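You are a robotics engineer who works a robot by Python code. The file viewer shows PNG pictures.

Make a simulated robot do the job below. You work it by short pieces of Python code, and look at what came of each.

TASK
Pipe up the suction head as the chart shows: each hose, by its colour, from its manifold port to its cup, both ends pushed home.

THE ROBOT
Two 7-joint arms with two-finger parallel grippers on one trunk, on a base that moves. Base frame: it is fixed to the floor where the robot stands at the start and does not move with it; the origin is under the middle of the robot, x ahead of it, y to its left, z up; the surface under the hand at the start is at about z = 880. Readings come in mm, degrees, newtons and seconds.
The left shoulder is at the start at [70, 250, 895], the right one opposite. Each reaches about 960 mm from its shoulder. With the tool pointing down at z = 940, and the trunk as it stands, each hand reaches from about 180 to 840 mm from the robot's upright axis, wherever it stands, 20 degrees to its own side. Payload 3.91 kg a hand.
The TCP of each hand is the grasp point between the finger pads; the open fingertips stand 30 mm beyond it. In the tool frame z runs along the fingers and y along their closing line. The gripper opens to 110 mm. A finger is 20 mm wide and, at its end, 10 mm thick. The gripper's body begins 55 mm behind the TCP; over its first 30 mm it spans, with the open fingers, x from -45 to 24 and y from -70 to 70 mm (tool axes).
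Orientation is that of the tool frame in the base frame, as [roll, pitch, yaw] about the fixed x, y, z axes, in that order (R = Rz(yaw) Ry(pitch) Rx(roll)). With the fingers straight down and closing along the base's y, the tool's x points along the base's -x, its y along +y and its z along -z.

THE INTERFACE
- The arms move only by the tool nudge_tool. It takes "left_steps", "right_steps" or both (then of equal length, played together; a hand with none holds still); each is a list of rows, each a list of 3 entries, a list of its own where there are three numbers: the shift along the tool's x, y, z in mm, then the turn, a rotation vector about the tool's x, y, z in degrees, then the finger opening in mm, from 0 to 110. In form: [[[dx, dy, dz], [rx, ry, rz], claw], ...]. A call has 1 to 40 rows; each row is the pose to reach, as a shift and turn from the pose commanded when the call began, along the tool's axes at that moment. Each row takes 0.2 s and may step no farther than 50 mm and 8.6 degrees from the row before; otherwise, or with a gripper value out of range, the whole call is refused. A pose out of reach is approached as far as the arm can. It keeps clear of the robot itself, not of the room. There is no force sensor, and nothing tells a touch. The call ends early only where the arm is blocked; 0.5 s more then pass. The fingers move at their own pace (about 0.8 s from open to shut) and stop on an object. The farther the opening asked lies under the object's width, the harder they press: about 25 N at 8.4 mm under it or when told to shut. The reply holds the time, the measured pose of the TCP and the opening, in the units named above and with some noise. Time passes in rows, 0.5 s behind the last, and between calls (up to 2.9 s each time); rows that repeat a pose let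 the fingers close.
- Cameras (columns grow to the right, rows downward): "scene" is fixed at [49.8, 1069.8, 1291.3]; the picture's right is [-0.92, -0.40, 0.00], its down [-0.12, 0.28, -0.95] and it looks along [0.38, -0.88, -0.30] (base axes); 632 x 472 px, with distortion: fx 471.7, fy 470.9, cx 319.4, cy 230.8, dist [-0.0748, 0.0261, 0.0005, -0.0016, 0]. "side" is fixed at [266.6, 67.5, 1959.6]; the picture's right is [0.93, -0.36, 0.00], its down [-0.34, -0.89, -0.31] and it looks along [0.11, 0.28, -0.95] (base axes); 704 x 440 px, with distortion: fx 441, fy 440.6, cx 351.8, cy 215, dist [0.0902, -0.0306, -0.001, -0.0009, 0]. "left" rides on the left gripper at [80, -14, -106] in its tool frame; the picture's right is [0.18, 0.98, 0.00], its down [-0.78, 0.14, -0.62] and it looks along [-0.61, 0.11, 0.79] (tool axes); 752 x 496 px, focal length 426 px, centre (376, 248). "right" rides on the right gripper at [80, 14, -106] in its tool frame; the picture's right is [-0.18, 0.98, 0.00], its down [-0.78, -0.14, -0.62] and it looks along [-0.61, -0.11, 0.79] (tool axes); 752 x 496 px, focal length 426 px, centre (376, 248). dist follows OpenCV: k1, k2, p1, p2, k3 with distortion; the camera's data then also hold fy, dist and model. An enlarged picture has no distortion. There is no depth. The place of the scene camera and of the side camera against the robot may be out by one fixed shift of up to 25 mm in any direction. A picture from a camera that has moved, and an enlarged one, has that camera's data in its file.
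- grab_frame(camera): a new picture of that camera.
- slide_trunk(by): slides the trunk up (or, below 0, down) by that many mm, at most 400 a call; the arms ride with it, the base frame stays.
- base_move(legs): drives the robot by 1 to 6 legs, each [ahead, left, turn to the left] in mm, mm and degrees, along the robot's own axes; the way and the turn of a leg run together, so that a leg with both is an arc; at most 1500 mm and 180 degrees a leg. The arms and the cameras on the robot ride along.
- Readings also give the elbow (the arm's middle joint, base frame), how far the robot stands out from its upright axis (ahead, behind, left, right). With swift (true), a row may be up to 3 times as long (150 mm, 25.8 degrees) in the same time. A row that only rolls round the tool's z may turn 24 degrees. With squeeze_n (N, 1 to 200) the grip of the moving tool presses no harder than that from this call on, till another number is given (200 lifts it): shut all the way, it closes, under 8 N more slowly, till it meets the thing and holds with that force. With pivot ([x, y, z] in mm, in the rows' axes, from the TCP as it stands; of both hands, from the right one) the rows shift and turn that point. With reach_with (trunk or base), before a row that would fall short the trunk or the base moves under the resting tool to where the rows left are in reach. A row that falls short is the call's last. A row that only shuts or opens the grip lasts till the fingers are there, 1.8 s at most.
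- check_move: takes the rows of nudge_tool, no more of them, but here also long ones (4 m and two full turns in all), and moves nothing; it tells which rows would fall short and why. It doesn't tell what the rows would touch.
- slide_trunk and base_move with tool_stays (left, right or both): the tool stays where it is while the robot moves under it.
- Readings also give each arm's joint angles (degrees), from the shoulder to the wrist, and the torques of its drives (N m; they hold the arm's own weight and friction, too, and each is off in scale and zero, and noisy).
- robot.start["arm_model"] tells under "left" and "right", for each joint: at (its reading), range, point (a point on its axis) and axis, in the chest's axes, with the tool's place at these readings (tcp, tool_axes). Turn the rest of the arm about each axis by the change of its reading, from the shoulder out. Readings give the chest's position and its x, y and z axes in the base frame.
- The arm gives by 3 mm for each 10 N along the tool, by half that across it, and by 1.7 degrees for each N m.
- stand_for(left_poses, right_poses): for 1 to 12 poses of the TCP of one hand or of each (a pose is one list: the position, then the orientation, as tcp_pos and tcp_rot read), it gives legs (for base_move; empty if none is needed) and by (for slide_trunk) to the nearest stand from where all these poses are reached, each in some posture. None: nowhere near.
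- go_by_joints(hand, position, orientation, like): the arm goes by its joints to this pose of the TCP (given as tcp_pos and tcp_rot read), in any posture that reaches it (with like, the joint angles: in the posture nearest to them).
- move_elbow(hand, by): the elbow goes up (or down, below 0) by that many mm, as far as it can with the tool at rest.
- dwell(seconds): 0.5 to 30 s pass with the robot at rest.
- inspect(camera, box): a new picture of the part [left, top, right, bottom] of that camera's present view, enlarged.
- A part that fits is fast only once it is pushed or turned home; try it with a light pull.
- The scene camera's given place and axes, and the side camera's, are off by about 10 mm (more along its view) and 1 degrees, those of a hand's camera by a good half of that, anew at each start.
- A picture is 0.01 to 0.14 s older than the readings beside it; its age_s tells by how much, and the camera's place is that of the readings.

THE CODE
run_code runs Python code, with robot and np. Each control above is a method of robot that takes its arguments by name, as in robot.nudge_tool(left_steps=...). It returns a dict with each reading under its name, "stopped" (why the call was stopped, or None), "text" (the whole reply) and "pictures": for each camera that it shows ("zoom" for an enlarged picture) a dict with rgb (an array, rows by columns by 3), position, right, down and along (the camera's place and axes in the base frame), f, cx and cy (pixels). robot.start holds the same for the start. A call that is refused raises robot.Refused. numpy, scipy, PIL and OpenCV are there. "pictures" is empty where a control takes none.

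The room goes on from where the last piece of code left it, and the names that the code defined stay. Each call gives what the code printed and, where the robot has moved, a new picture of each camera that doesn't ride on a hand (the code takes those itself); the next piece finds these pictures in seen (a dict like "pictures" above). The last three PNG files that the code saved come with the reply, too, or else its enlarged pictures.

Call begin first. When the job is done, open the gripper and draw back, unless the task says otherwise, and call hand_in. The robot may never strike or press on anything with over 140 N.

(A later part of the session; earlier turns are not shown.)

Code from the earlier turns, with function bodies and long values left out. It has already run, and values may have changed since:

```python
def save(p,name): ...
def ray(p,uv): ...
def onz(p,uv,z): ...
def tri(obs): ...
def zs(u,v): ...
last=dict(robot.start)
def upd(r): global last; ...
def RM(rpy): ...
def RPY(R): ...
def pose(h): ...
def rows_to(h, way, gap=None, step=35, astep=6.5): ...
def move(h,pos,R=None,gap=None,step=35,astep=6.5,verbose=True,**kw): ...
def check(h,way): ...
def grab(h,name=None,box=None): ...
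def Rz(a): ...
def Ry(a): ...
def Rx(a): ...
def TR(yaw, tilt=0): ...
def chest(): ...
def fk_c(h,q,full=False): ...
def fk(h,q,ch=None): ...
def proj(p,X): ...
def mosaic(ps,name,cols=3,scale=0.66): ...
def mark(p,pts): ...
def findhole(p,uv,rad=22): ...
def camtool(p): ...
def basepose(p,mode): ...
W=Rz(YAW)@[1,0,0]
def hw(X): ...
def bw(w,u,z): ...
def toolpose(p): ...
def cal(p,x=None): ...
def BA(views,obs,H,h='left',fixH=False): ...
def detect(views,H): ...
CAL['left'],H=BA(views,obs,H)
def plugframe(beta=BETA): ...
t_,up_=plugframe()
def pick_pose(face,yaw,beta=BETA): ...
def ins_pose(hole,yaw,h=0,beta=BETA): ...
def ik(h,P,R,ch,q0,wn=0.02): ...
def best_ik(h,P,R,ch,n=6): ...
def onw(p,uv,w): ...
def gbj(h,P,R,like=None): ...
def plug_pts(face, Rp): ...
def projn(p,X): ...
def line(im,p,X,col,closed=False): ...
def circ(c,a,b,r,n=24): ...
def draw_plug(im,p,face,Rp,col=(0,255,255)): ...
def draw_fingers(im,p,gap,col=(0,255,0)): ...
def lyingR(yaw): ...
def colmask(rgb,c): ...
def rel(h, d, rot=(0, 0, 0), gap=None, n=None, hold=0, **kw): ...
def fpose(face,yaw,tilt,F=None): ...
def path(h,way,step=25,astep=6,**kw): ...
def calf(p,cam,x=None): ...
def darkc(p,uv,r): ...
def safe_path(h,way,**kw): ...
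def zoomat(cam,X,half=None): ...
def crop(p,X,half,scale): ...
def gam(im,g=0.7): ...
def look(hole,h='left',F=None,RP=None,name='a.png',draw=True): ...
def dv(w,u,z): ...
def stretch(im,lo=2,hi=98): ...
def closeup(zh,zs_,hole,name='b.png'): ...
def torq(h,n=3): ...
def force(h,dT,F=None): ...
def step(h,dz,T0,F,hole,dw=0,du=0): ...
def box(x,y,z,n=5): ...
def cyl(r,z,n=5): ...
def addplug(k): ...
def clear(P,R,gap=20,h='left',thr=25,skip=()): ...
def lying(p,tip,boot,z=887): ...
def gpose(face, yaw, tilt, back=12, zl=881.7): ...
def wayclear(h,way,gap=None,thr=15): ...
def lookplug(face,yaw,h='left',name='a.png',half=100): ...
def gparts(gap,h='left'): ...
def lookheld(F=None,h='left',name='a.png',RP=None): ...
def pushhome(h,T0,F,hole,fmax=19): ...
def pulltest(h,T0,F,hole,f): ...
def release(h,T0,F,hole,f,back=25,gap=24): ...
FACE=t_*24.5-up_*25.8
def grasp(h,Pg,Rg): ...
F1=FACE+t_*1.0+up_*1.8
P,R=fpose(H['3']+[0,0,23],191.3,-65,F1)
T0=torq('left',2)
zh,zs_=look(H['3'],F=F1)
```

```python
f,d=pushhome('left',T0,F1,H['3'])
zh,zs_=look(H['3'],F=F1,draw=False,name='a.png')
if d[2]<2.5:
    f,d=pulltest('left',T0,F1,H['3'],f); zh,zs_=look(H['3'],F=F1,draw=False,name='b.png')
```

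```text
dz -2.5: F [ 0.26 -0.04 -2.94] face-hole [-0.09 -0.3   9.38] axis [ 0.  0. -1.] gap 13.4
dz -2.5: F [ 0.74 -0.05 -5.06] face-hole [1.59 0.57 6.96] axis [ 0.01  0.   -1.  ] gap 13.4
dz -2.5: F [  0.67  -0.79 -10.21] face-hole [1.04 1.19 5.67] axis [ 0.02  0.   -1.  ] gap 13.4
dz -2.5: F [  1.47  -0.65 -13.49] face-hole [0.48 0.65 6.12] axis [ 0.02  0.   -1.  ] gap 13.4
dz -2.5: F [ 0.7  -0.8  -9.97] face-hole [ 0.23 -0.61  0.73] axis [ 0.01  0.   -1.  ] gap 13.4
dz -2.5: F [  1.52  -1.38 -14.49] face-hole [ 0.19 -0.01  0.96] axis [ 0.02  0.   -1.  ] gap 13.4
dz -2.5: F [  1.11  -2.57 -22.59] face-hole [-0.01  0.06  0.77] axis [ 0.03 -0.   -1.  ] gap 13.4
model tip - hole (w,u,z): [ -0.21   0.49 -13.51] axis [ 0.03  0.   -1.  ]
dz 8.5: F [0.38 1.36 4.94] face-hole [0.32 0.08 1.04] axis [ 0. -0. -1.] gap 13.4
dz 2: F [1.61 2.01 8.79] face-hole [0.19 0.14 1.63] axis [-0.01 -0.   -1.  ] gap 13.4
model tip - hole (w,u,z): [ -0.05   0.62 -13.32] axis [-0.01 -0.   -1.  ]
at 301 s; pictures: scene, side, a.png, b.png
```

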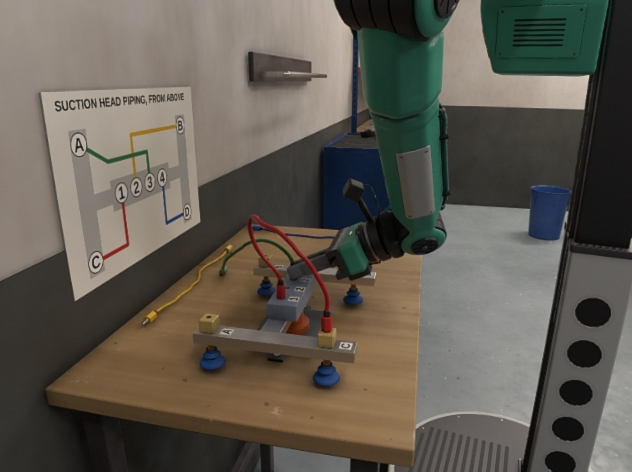

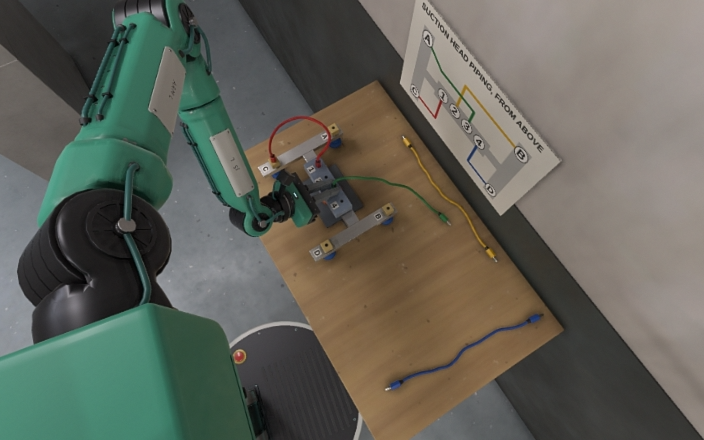

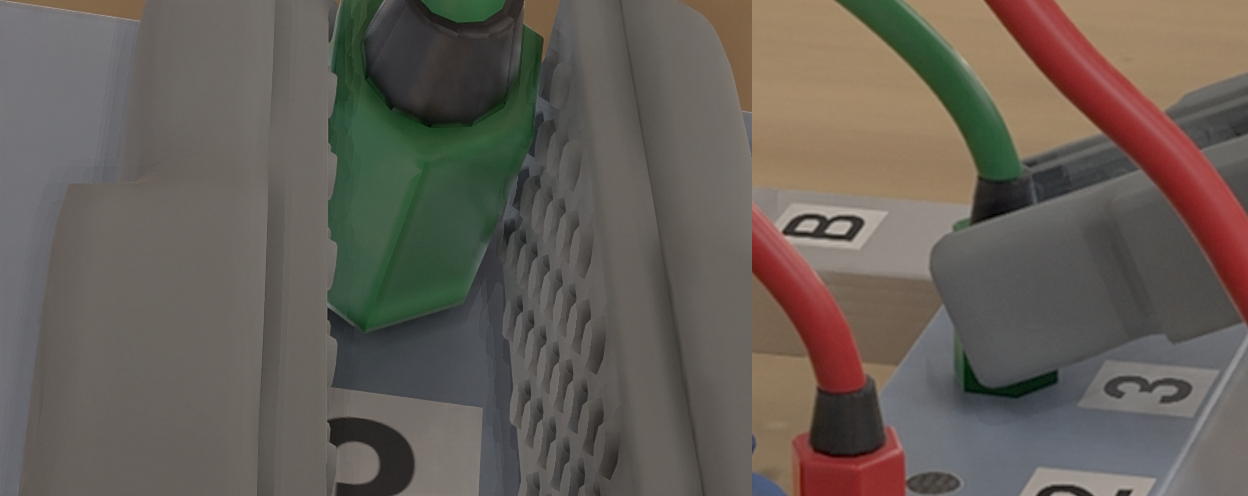

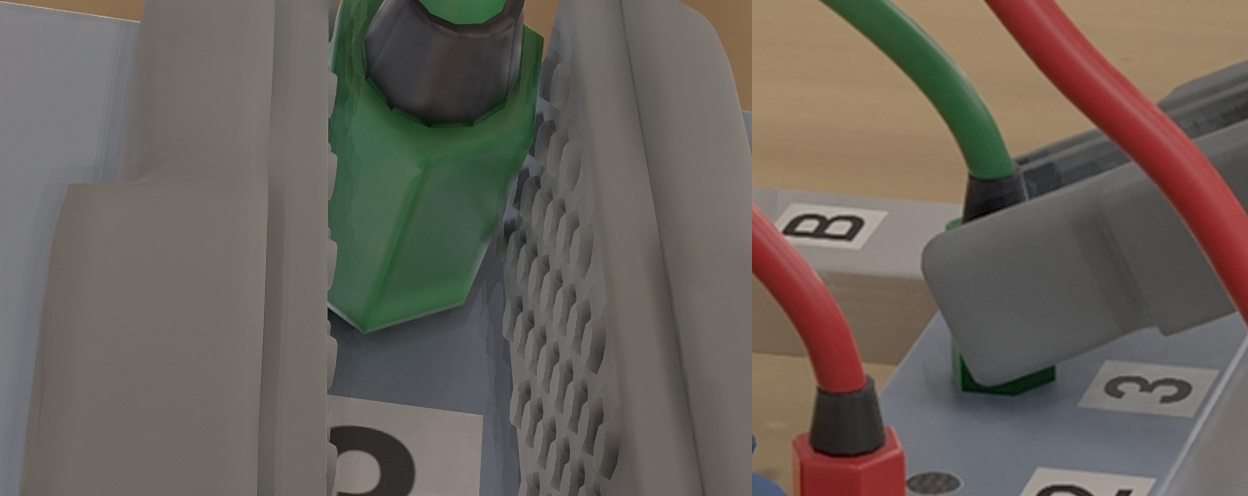

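```python
release('left',T0,F1,H['3'],f); addplug('3')
sd=zoomat('side',bw(195,-200,887)); save(sd,'b.png'); save(zoomat('scene',H['3']+[0,0,15]),'a.png')
```

```text
dz -3.3: F [-0.68  0.24 -2.76] face-hole [0.06 0.1  1.7 ] axis [ 0.01 -0.   -1.  ] gap 13.4
rel: at [-22.86 -17.97 993.6 ] moved(w,u,z) [ 1.22 -0.04 -1.4 ] gap 24.7
rel: at [ -45.22  -17.07 1008.8 ] moved(w,u,z) [-22.36   0.9   15.2 ] gap 24.7
rel: at [ -63.38  -17.62 1047.5 ] moved(w,u,z) [-18.16  -0.55  38.7 ] gap 24.7
at 306 s; pictures: scene, side, b.png, a.png
```

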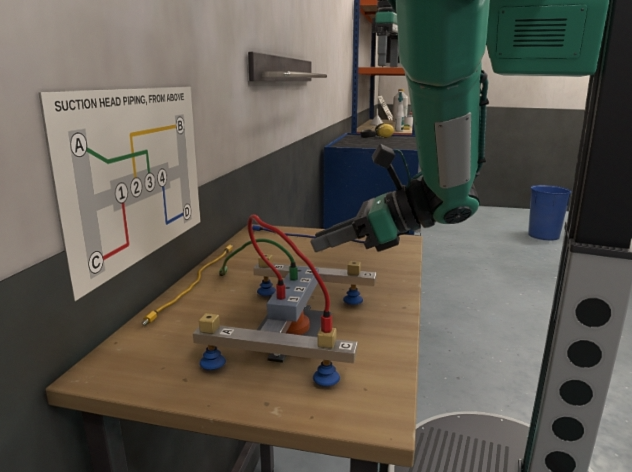

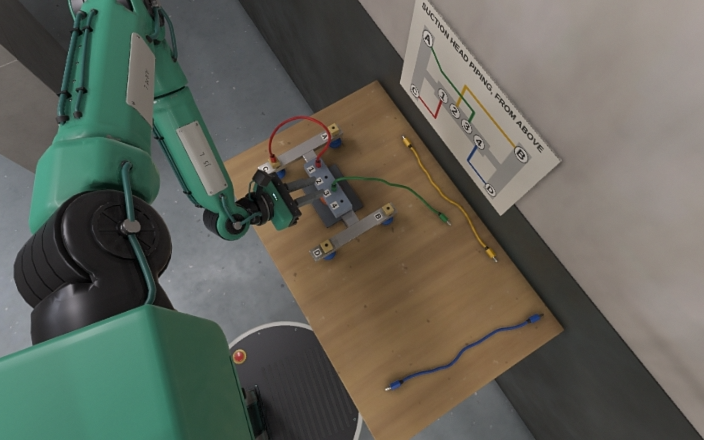

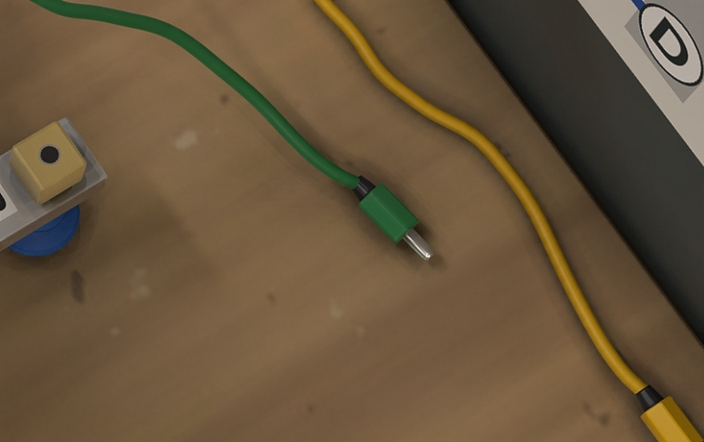

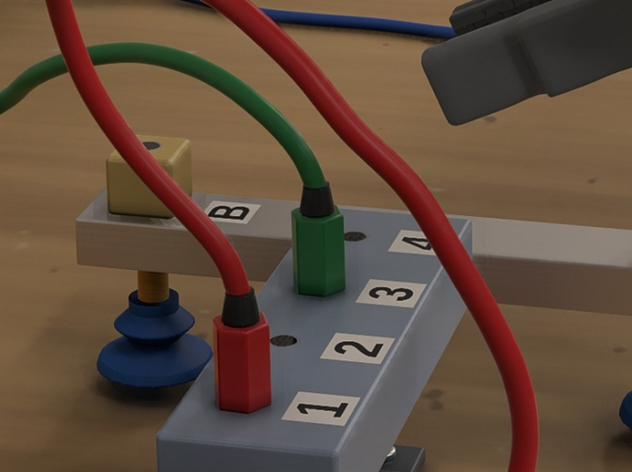

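```python
face,yaw=lying(sd,(430,259),(360,182))
FACE=t_*25.0-up_*25.8
Pg,Rg=pick_pose(face,yaw); print(clear(Pg,Rg,26))
for y_ in [281,291,301,311]: print(y_,[(float(c[0]),)+c[1:] for c in clear(*fpose(H['A'],y_,-65),14,thr=30)])
way=[(bw(-40,-80,1100),TR(215,-45)),(bw(80,-170,1090),TR(260,-15)),(Pg+[0,0,70],TR(yaw,5))]
print(wayclear('left',way,thr=25)); safe_path('left',way); upd(robot.dwell(seconds=0.5))
q=lookplug(face,yaw,half=110)
```

```text
face [ 211.16 -217.13  887.  ] yaw 288.0 len 42.82372832466474
[(np.float64(1.4), 'fing', 'table'), (np.float64(9.6), 'body', 'chart'), (np.float64(11.5), 'rail', 'chart'), (np.float64(13.3), 'wrist', 'chart'), (np.float64(17.6), 'body', 'wall'), (np.float64(19.1), 'rail', 'wall'), (np.float64(21.3), 'wrist', 'wall')]
281 [(-14.6, 'rail', 'redloop1'), (2.8, 'fing', 'blkA'), (6.6, 'cam', 'redloop1'), (8.6, 'rail', 'manif'), (10.9, 'body', 'redloop1'), (14.7, 'body', 'manif'), (15.2, 'body', 'plug3'), (18.2, 'rail', 'plug1'), (18.6, 'fing', 'redloop1'), (22.8, 'rail', 'plug3'), (24.3, 'fing', 'barA')]
291 [(-5.3, 'rail', 'redloop1'), (2.8, 'fing', 'blkA'), (18.1, 'cam', 'redloop1'), (20.1, 'body', 'redloop1'), (22.7, 'fing', 'redloop1'), (24.3, 'fing', 'barA'), (25.9, 'rail', 'manif')]
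301 [(2.8, 'fing', 'blkA'), (7.8, 'rail', 'redloop1'), (24.3, 'fing', 'barA'), (26.4, 'fing', 'redloop1'), (29.9, 'body', 'redloop1')]
311 [(2.8, 'fing', 'blkA'), (23.1, 'rail', 'redloop1'), (24.3, 'fing', 'barA'), (27.9, 'wrist', 'chart'), (28.8, 'fing', 'redloop1')]
[(5.8, 'body', 'chart'), (5.9, 'wrist', 'chart'), (8.5, 'rail', 'chart'), (13.8, 'body', 'wall'), (13.9, 'wrist', 'wall'), (16.5, 'rail', 'wall')]
left at [ 208.29 -192.14  979.1 ] err [-0.04 -0.17  3.7 ] [ 0.16 -0.16  0.06] gap 24.7 q [ 49.  41. -73.  76.  66. -68. -39.]
at 311 s; pictures: scene, side, a.png
```

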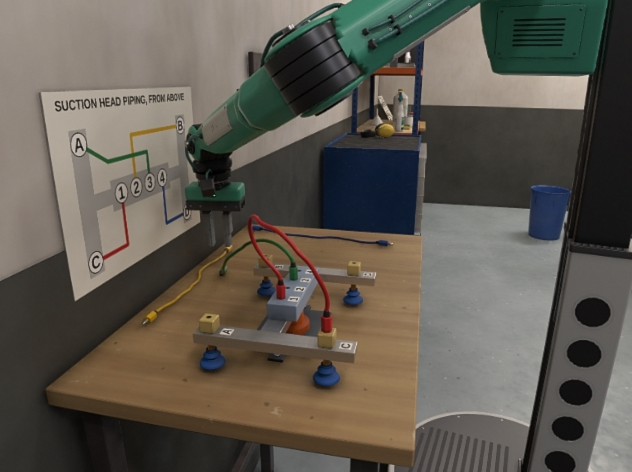

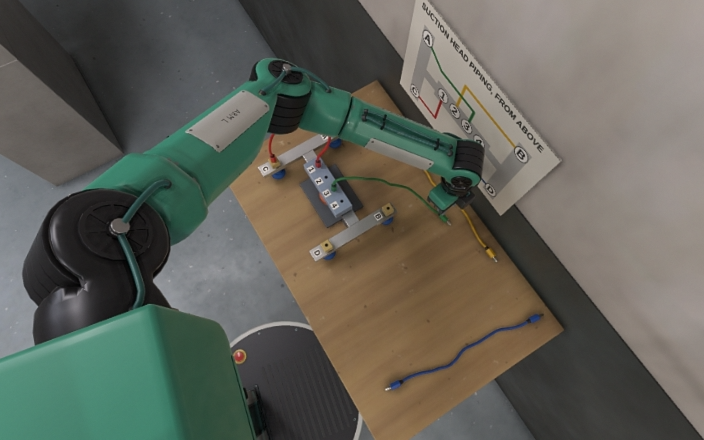

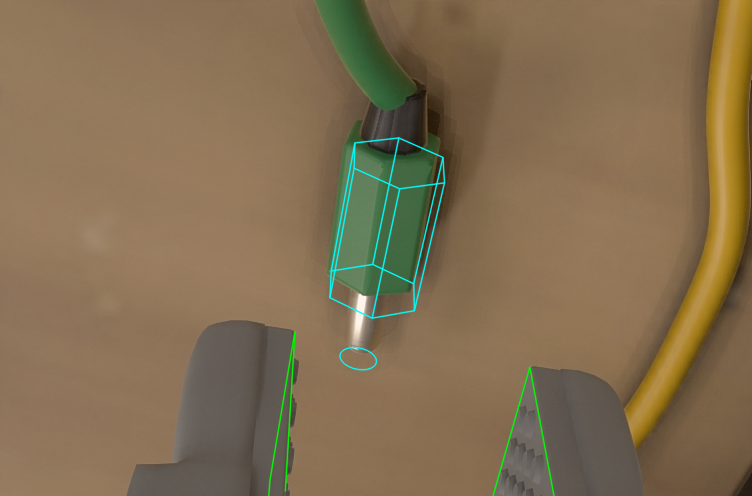

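```python
def safe_path(h,way,minclear=4,**kw):
    wc=[c for c in wayclear(h,way,thr=minclear) if not(c[1]=='fing' and c[0]>0) and 'loop' not in c[2]]
    if wc: print('NOT MOVED, clearance:',wc); return None
    t=check(h,way)
    if 'every row is in reach' not in t: print('NOT MOVED:',t); return None
    return path(h,way,**kw)
face,yb=lying(q,(357,347),(401,88)); yaw=(yaw+yb)/2
Pg,Rg=pick_pose(face,yaw); print(clear(Pg,Rg,26))
safe_path('left',[(Pg+[0,0,40]-W*2,Rg),(Pg+[0,0,12],Rg)],step=12); upd(robot.dwell(seconds=0.5))
q=lookplug(face,yaw)
```

```text
face [ 209.88 -214.12  887.  ] yaw 289.8 len 44.07739219860014
[(np.float64(1.4), 'fing', 'table'), (np.float64(11.3), 'body', 'chart'), (np.float64(13.0), 'rail', 'chart'), (np.float64(16.1), 'wrist', 'chart'), (np.float64(19.3), 'body', 'wall'), (np.float64(20.6), 'rail', 'wall'), (np.float64(24.1), 'wrist', 'wall')]
left at [ 205.95 -190.04  928.6 ] err [ 0.46  0.8  -3.8 ] [ 0.03 -0.09 -0.24] gap 24.7 q [ 38.  41. -64.  68.  82. -51. -59.]
at 313 s; pictures: scene, side, a.png
```

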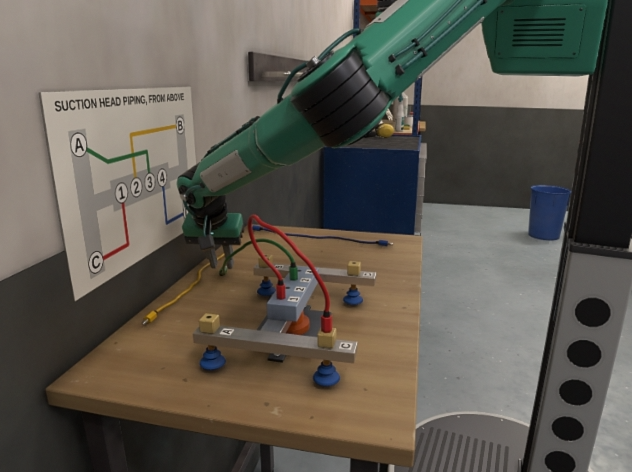

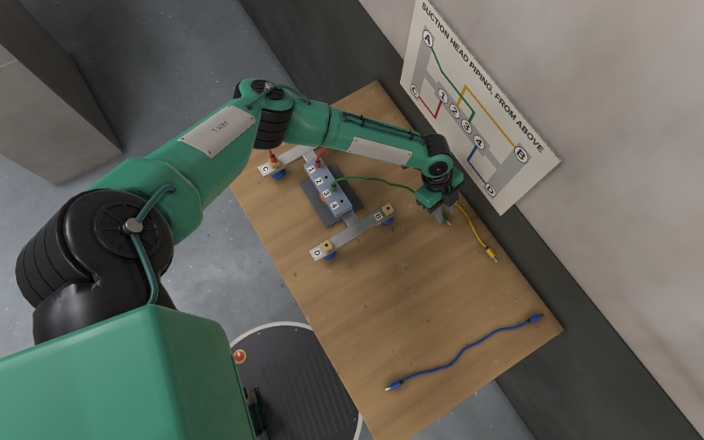

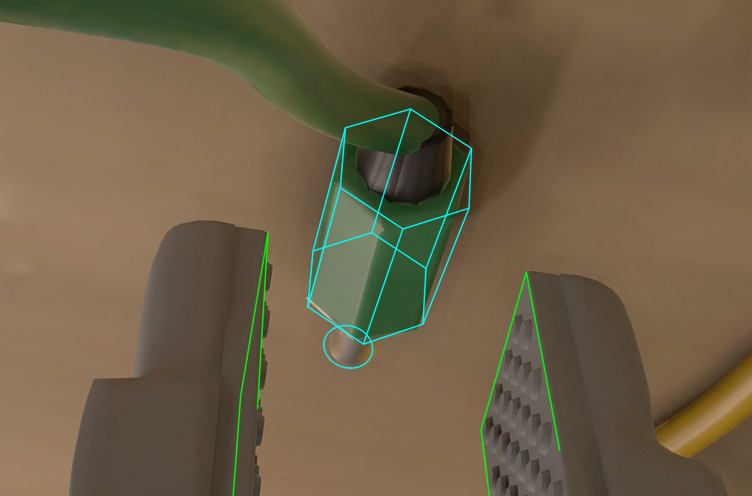

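```python
def grasp(h,Pg,Rg):
    safe_path(h,[(Pg+[0,0,5],Rg)],step=5); safe_path(h,[(Pg,Rg)],step=3)
    rel(h,[0,0,0],gap=0,hold=2)
Pg=Pg+Rz(yaw)@[-0.3,-0.5,0]
grasp('left',Pg,Rg); rel('left',dv(-12,15,35)); q=lookheld()
way=[fpose(bw(190,-150,970),286,15),fpose(bw(190,-50,1010),281,-10),fpose(bw(180,80,1030),281,-35)]
way2=[fpose(bw(130,180,1040),290,-55),fpose(bw(88,130,1010),305,-65),fpose(H['A'],305,-65)]
print(wayclear('left',way+way2,thr=20),check('left',way+way2))
```

```text
left at [ 204.39 -190.24  917.8 ] err [1.39 1.43 0.  ] [-0.21  0.31  0.15] gap 24.7 q [ 38.  41. -64.  66.  82. -50. -61.]
left at [ 207.31 -189.9   913.6 ] err [-1.41  0.53 -0.8 ] [ 0.09 -0.26  0.25] gap 24.7 q [ 38.  40. -64.  64.  83. -50. -62.]
rel: at [ 207.35 -190.22  913.5 ] moved(w,u,z) [ 0.04 -0.31 -0.1 ] gap 13.9
rel: at [ 194.05 -174.61  948.2 ] moved(w,u,z) [-13.3   15.61  34.7 ] gap 13.9
[(2.8, 'fing', 'blkA'), (13.9, 'rail', 'redloop1')] every row is in reach
at 317 s; pictures: scene, side, a.png
```

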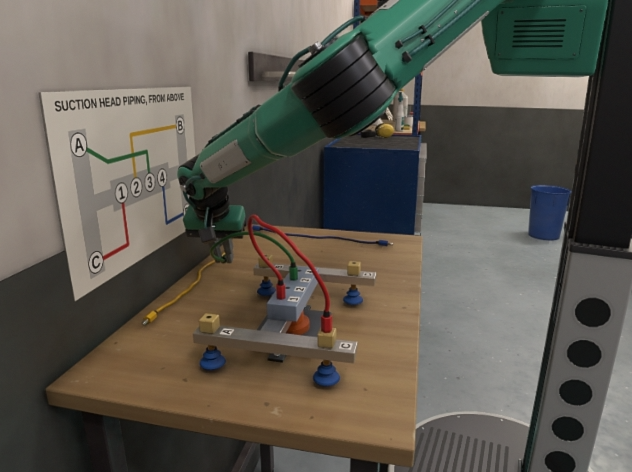

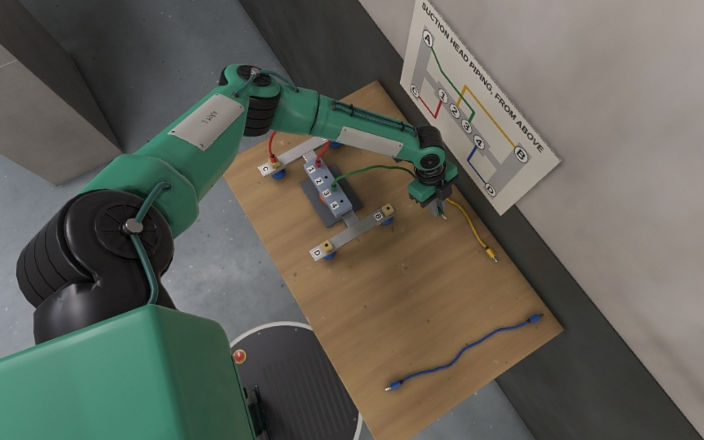

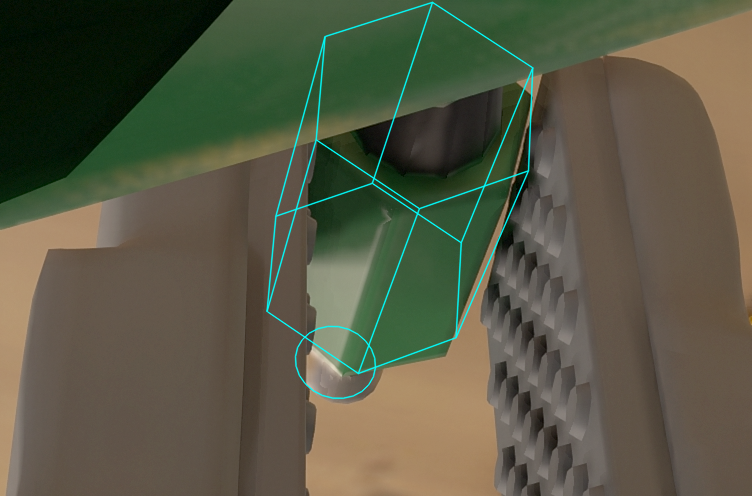

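```python
save(zoomat('scene',bw(150,-100,970),70),'a.png'); grab('left','b.png'); save(zoomat('side',bw(150,-100,970),70),'c.png')
```

```text
at 317 s; pictures: a.png, b.png, c.png
```

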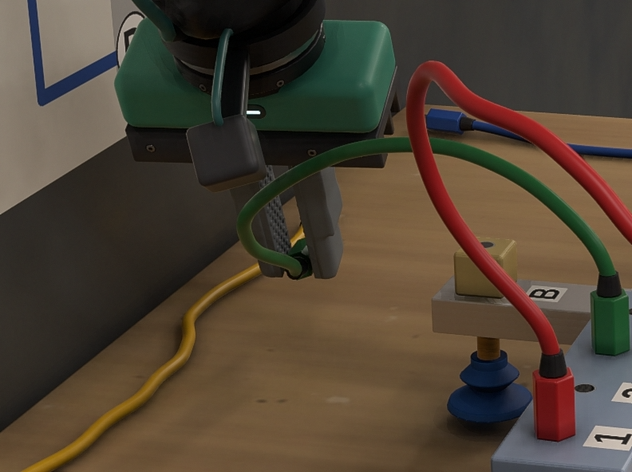

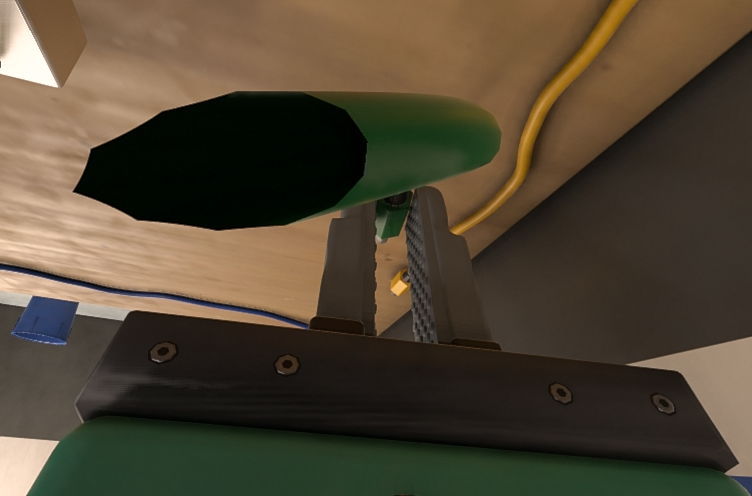

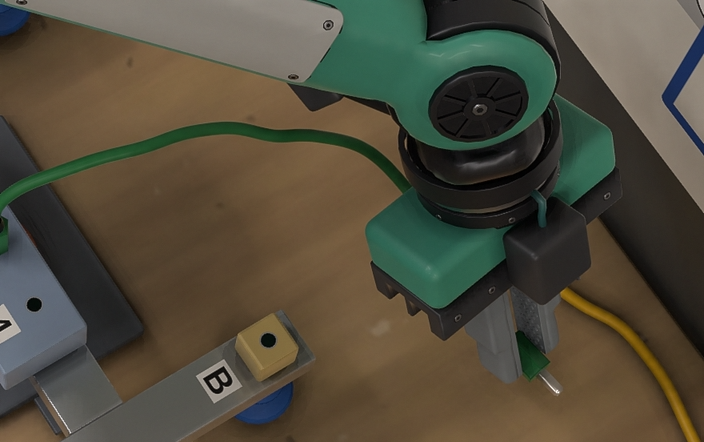

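```python
way=[fpose(bw(190,-190,960),284,-10),fpose(bw(190,-130,1000),281,-25),fpose(bw(190,-30,1030),281,-35)]
safe_path('left',way,step=12,astep=4); upd(robot.dwell(seconds=0.5))
save(zoomat('scene',bw(100,0,1020),100),'a.png'); grab('left','b.png');
```

```text
left at [ 189.57  -39.31 1063.8 ] err [ 0.47 -0.45  0.75] [-0.06  0.32 -0.27] gap 13.7 q [ 60.  50. -87.  86.  49. -96. -37.]
at 323 s; pictures: scene, side, a.png, b.png
```

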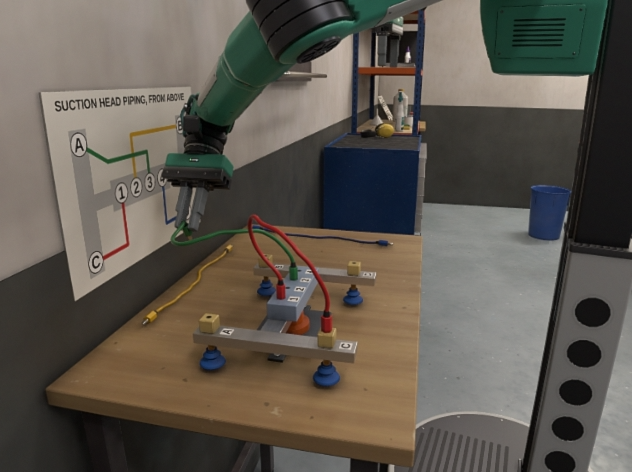

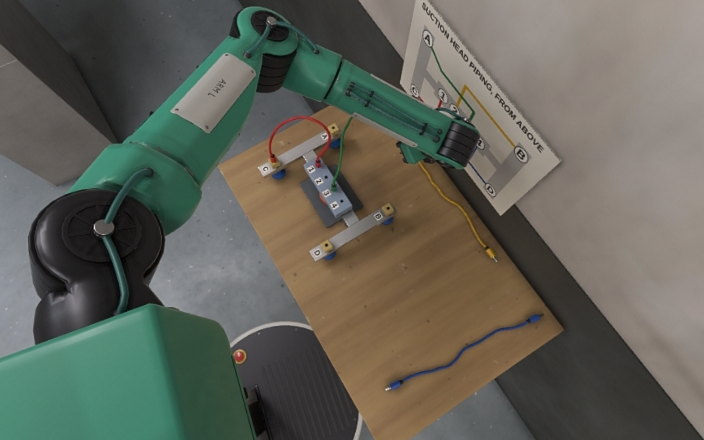

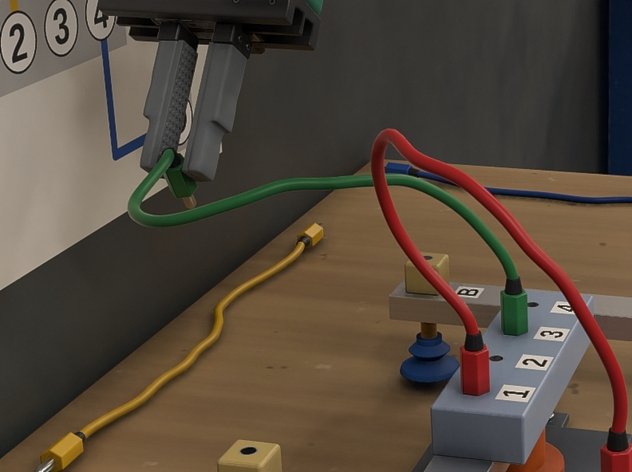

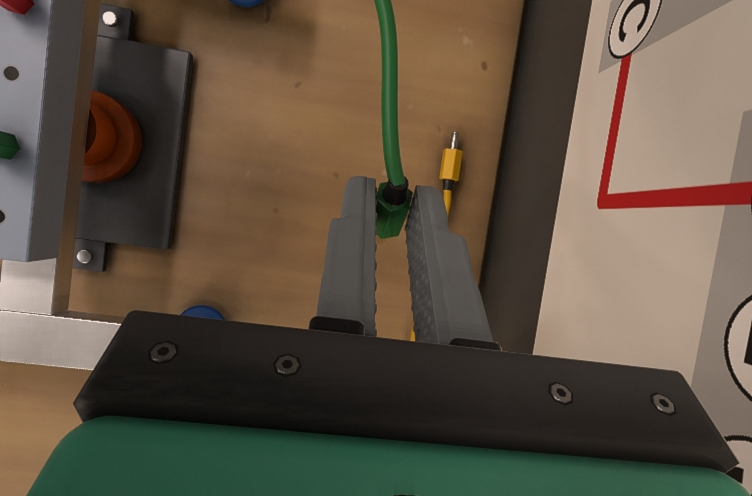

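```python
way=[fpose(bw(175,60,1050),283,-48),fpose(bw(140,130,1050),292,-60)]
safe_path('left',way,step=12,astep=4); upd(robot.dwell(seconds=0.5))
save(zoomat('scene',bw(60,80,1020),110),'a.png'); grab('left','b.png');
```

```text
left at [ 144.07  108.07 1077.1 ] err [ 0.52 -1.1   0.05] [ 0.04 -0.36  0.19] gap 13.7 q [  59.   56.  -94.   82.   41. -108.  -34.]
at 327 s; pictures: scene, side, a.png, b.png
```

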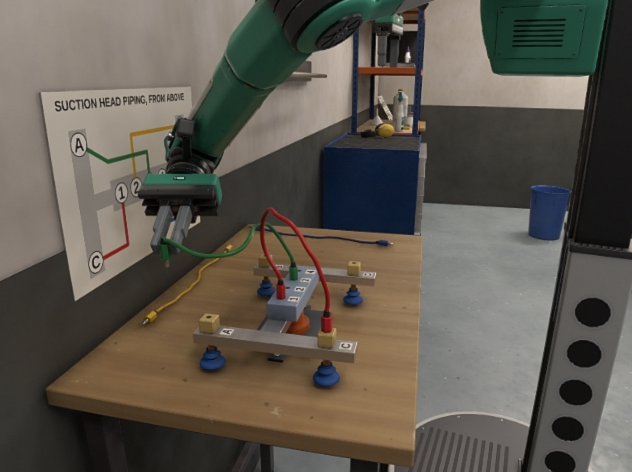

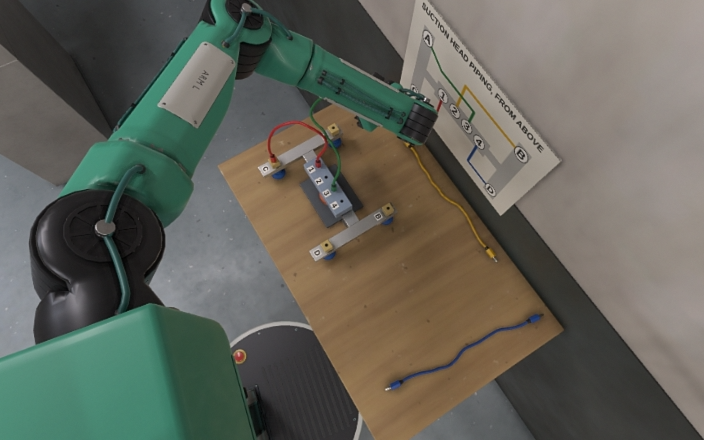

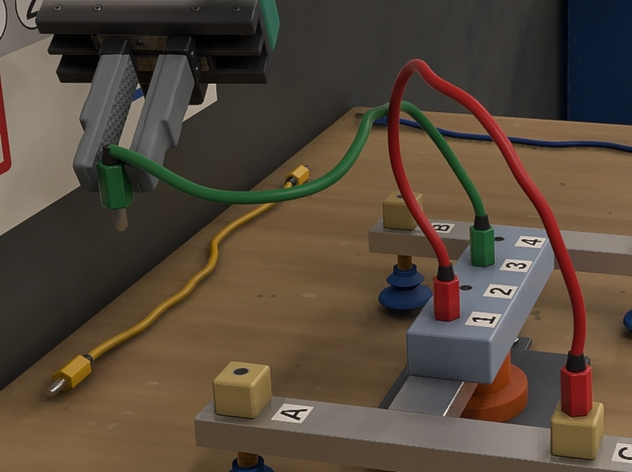

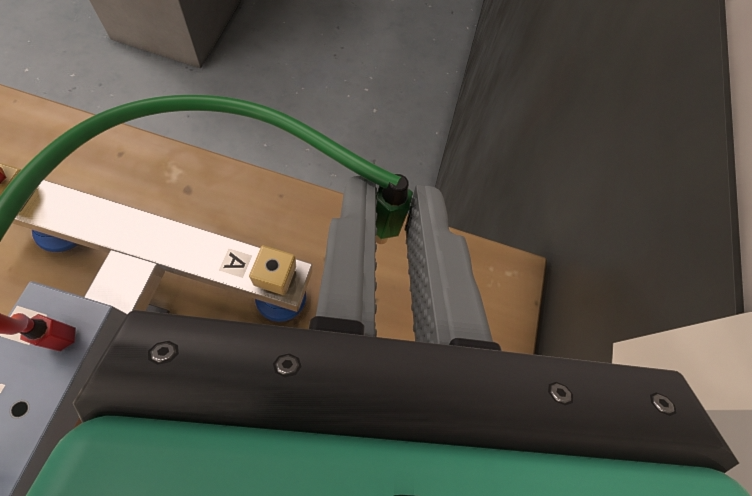

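```python
F1=FACE+t_*0.3
YA=302
way=[fpose(bw(100,128,1020),YA,-65,F1),fpose(H['A']+[0,0,25],YA,-65,F1)]
safe_path('left',way,step=10,astep=4); upd(robot.dwell(seconds=0.5))
zh,zs_=look(H['A'],F=F1); closeup(zh,zs_,H['A']+[0,0,5]);
```

```text
left at [  95.43  100.45 1011.2 ] err [-0.3   0.18  1.15] [-0.2   0.13  0.05] gap 13.7 q [  51.   51.  -93.   74.   45. -112.  -23.]
model tip - hole (w,u,z): [0.48 0.24 9.77] axis [ 0.  0. -1.]
at 329 s; pictures: scene, side, a.png, b.png
```

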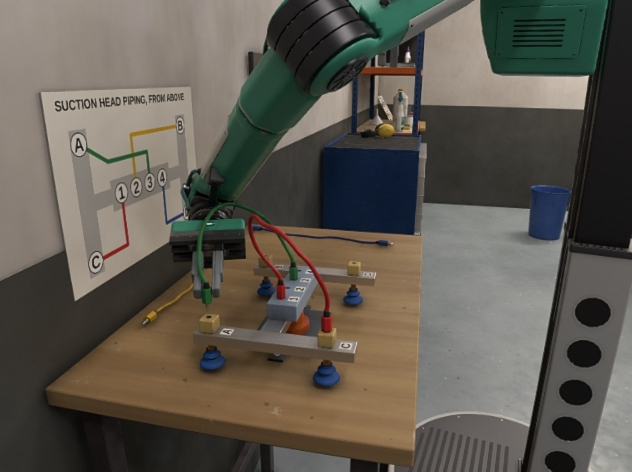

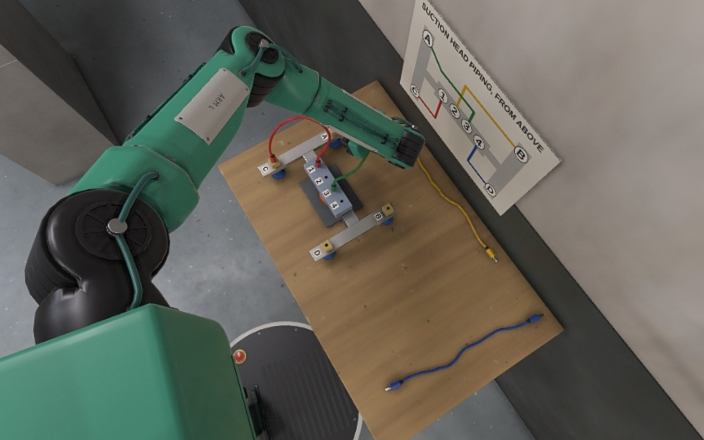

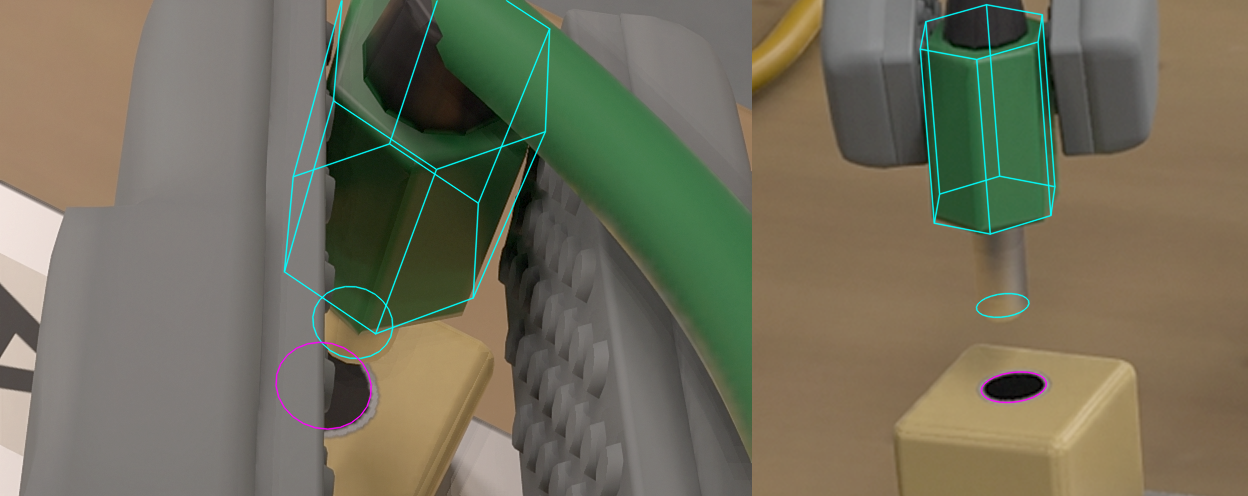

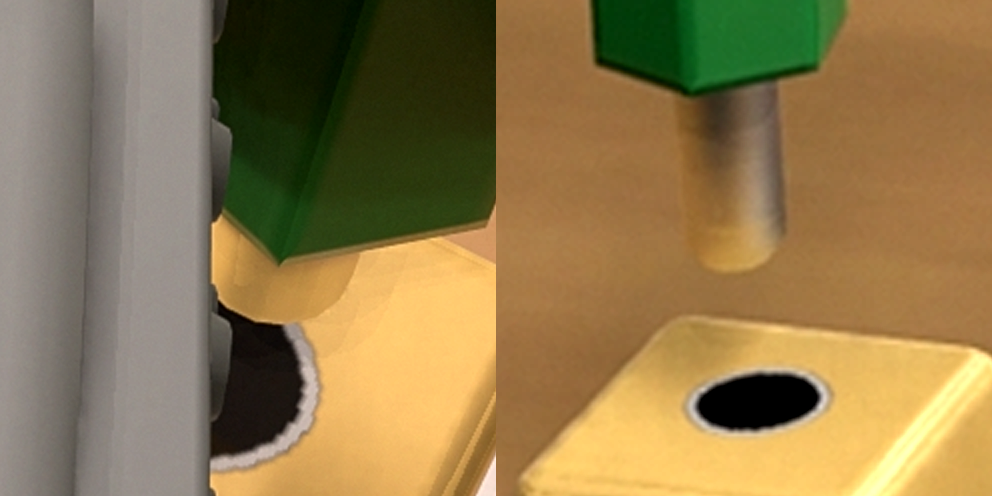

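```python
rel('left',dv(-0.4,-0.2,-6.5),n=4,hold=2)
zh,zs_=look(H['A'],F=F1); closeup(zh,zs_,H['A']); save(zoomat('scene',bw(80,60,1050),80),'c.png')
```

```text
rel: at [  96.86  101.49 1005.4 ] moved(w,u,z) [ 1.51  0.92 -5.7 ] gap 13.7
model tip - hole (w,u,z): [0.81 0.15 3.52] axis [ 0.  0. -1.]
at 331 s; pictures: scene, side, a.png, b.png, c.png
```

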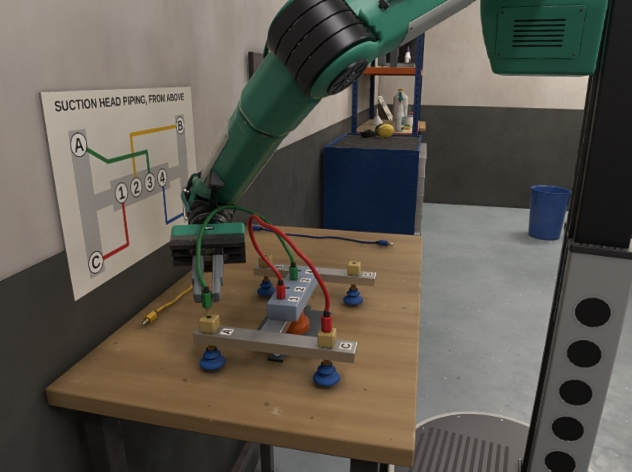

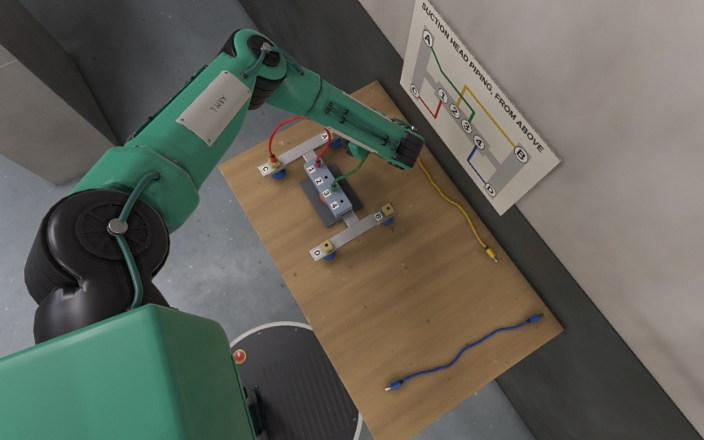

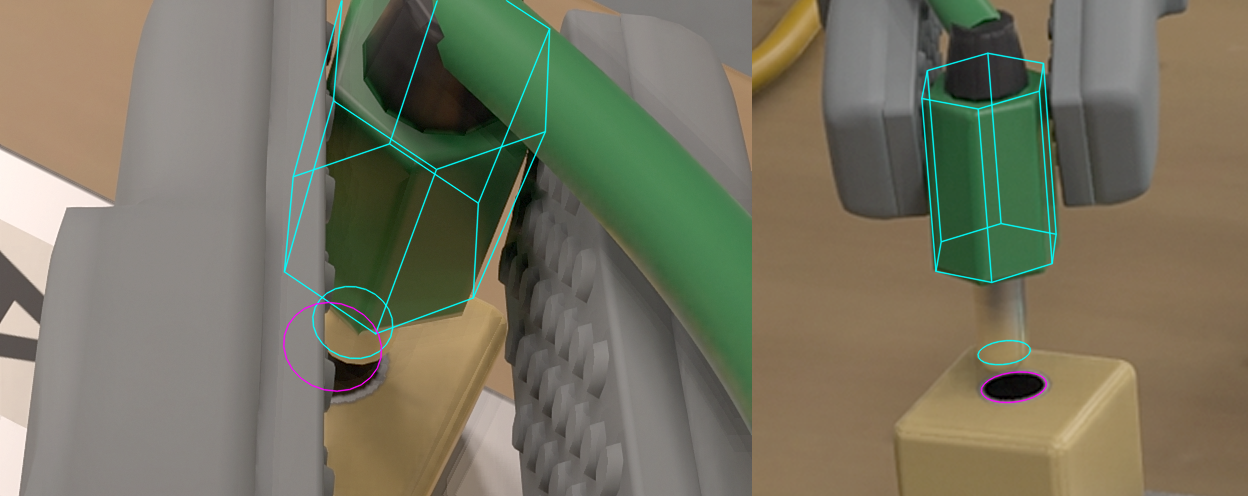

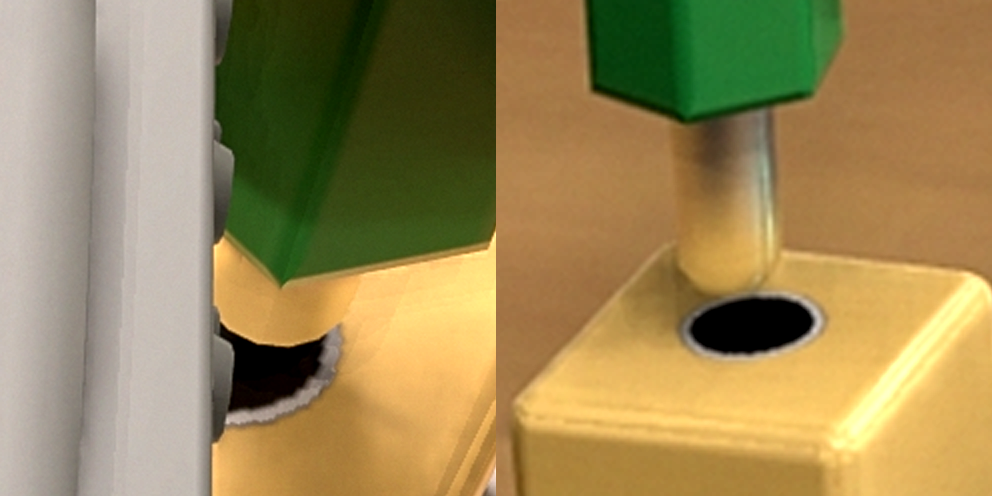

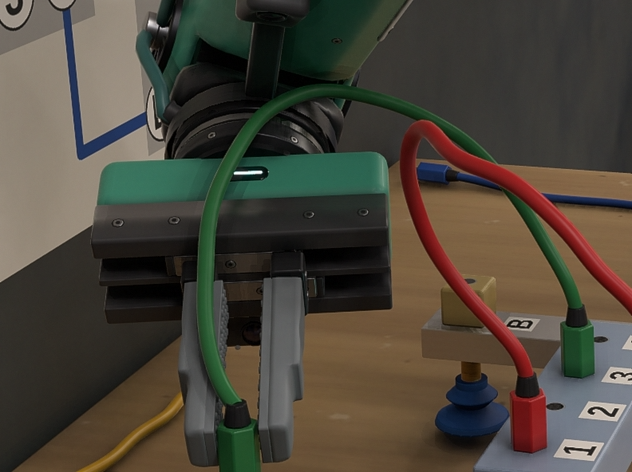

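```python
rel('left',dv(-0.85,-0.6,-1.5),n=3,hold=2); T0=torq('left',2)
zh,zs_=look(H['A'],F=F1); closeup(zh,zs_,H['A'],'c.png')
step('left',-3,T0,F1,H['A']); step('left',-2.5,T0,F1,H['A'])
zh,zs_=look(H['A'],F=F1); closeup(zh,zs_,H['A']);
```

```text
rel: at [  94.63   98.98 1005.3 ] moved(w,u,z) [-2.24 -2.51 -0.1 ] gap 13.7
model tip - hole (w,u,z): [-0.37 -1.63  3.37] axis [ 0.  0. -1.]
dz -3: F [-0.1   0.11 -0.  ] face-hole [-0.11 -0.94 14.69] axis [ 0.  0. -1.] gap 13.7
dz -2.5: F [ 0.62 -1.31 -1.21] face-hole [-0.84  0.2  11.29] axis [ 0.  0. -1.] gap 13.7
model tip - hole (w,u,z): [-0.9  -0.1  -3.21] axis [ 0.  0. -1.]
at 336 s; pictures: scene, side, c.png, a.png, b.png
```

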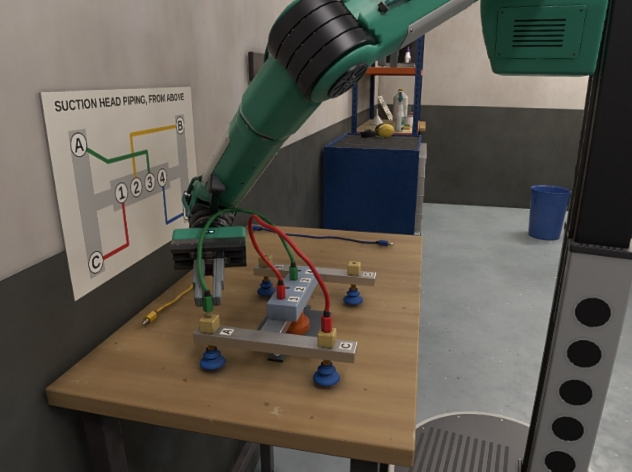

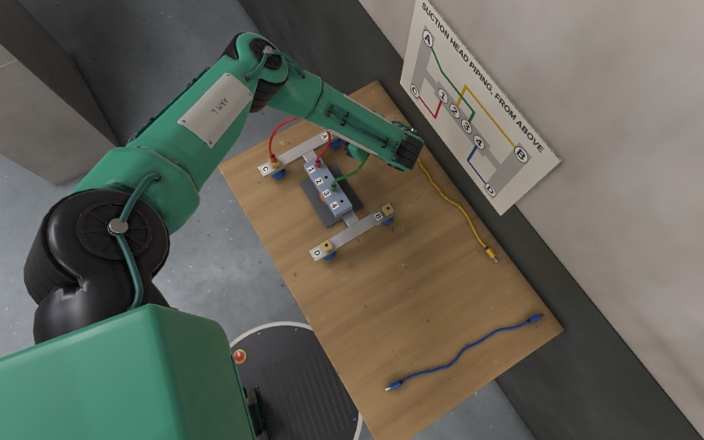

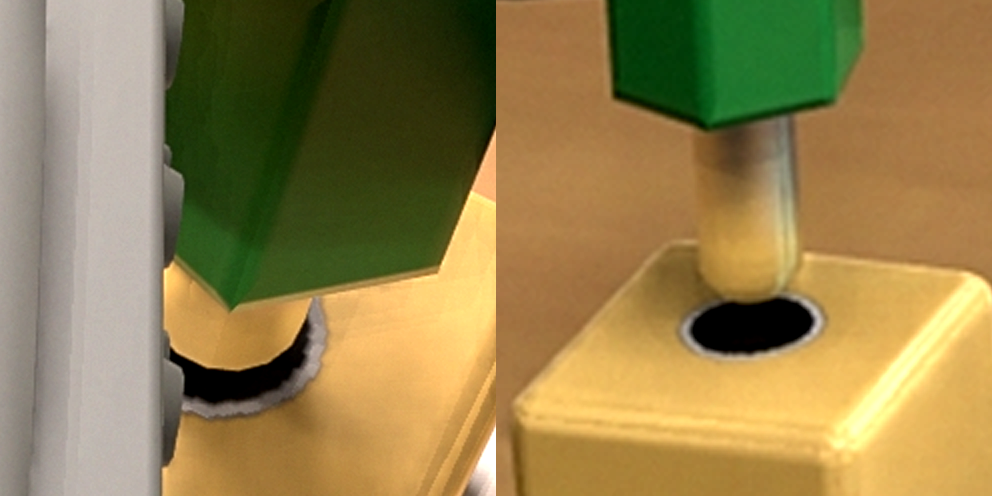

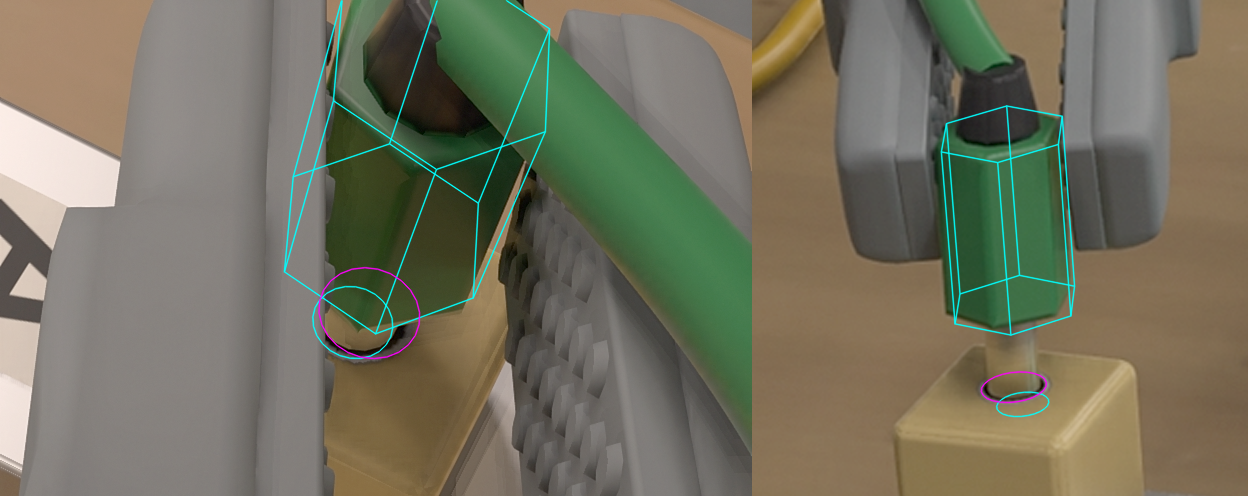

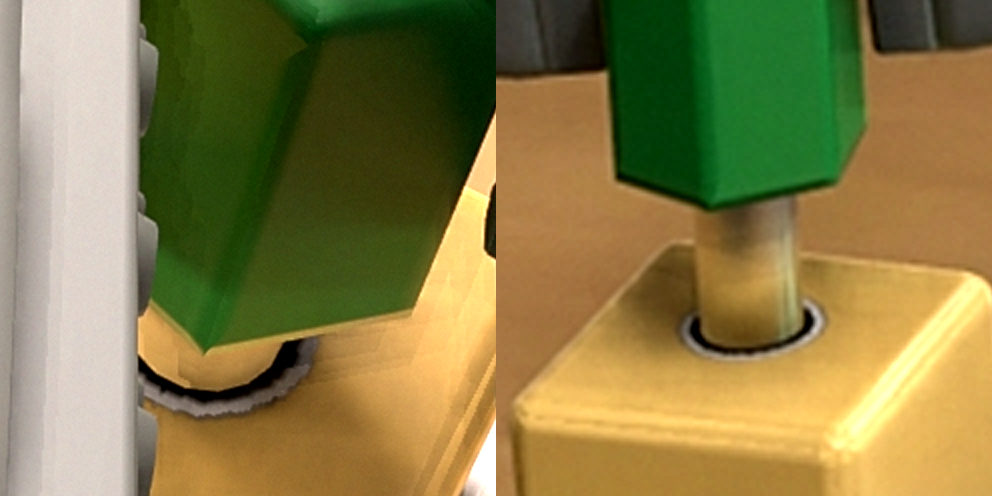

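```python
print(last['left_joint angles'])
f,d=pushhome('left',T0,F1,H['A'])
zh,zs_=look(H['A'],F=F1,draw=False,name='a.png')
if d[2]<2.5:
    f,d=pulltest('left',T0,F1,H['A'],f); zh,zs_=look(H['A'],F=F1,draw=False,name='b.png')
```

```text
[49.8, 49.4, -92.8, 71.4, 44.7, -110.4, -23.3]
dz -2.5: F [-2.21 -1.43 -3.15] face-hole [-0.88  0.35 11.04] axis [ 0.    0.01 -1.  ] gap 13.7
dz -2.5: F [ 0.18 -0.12 -4.51] face-hole [-0.41 -0.89  9.03] axis [-0.    0.01 -1.  ] gap 13.7
dz -2.5: F [ 0.6   0.01 -7.03] face-hole [-0.15 -0.22  7.48] axis [-0.    0.01 -1.  ] gap 13.7
dz -2.5: F [  0.77  -2.09 -10.55] face-hole [-0.8  -0.72  5.96] axis [-0.    0.02 -1.  ] gap 13.7
dz -2.5: F [ 0.98 -0.77 -9.63] face-hole [-0.3  -1.18  2.37] axis [-0.    0.01 -1.  ] gap 13.7
dz -2.5: F [  1.    -1.07 -11.44] face-hole [-0.33 -0.22  0.51] axis [-0.    0.01 -1.  ] gap 13.7
dz -2.5: F [ -0.59  -2.16 -16.77] face-hole [-0.42 -0.29  0.55] axis [-0.    0.02 -1.  ] gap 13.7
dz -2.5: F [  1.77  -3.42 -24.06] face-hole [-0.32 -0.18  0.43] axis [-0.    0.03 -1.  ] gap 13.7
model tip - hole (w,u,z): [ -0.35   0.49 -14.4 ] axis [-0.    0.03 -1.  ]
dz 9.1: F [ 1.18 -1.48  3.55] face-hole [-0.17 -0.59  0.95] axis [ 0.  0. -1.] gap 13.7
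dz 2: F [-1.4  -1.04  6.51] face-hole [-0.3  -0.62  0.96] axis [ 0. -0. -1.] gap 13.7
model tip - hole (w,u,z): [ -0.05  -0.74 -13.76] axis [ 0. -0. -1.]
at 356 s; pictures: scene, side, a.png, b.png
```

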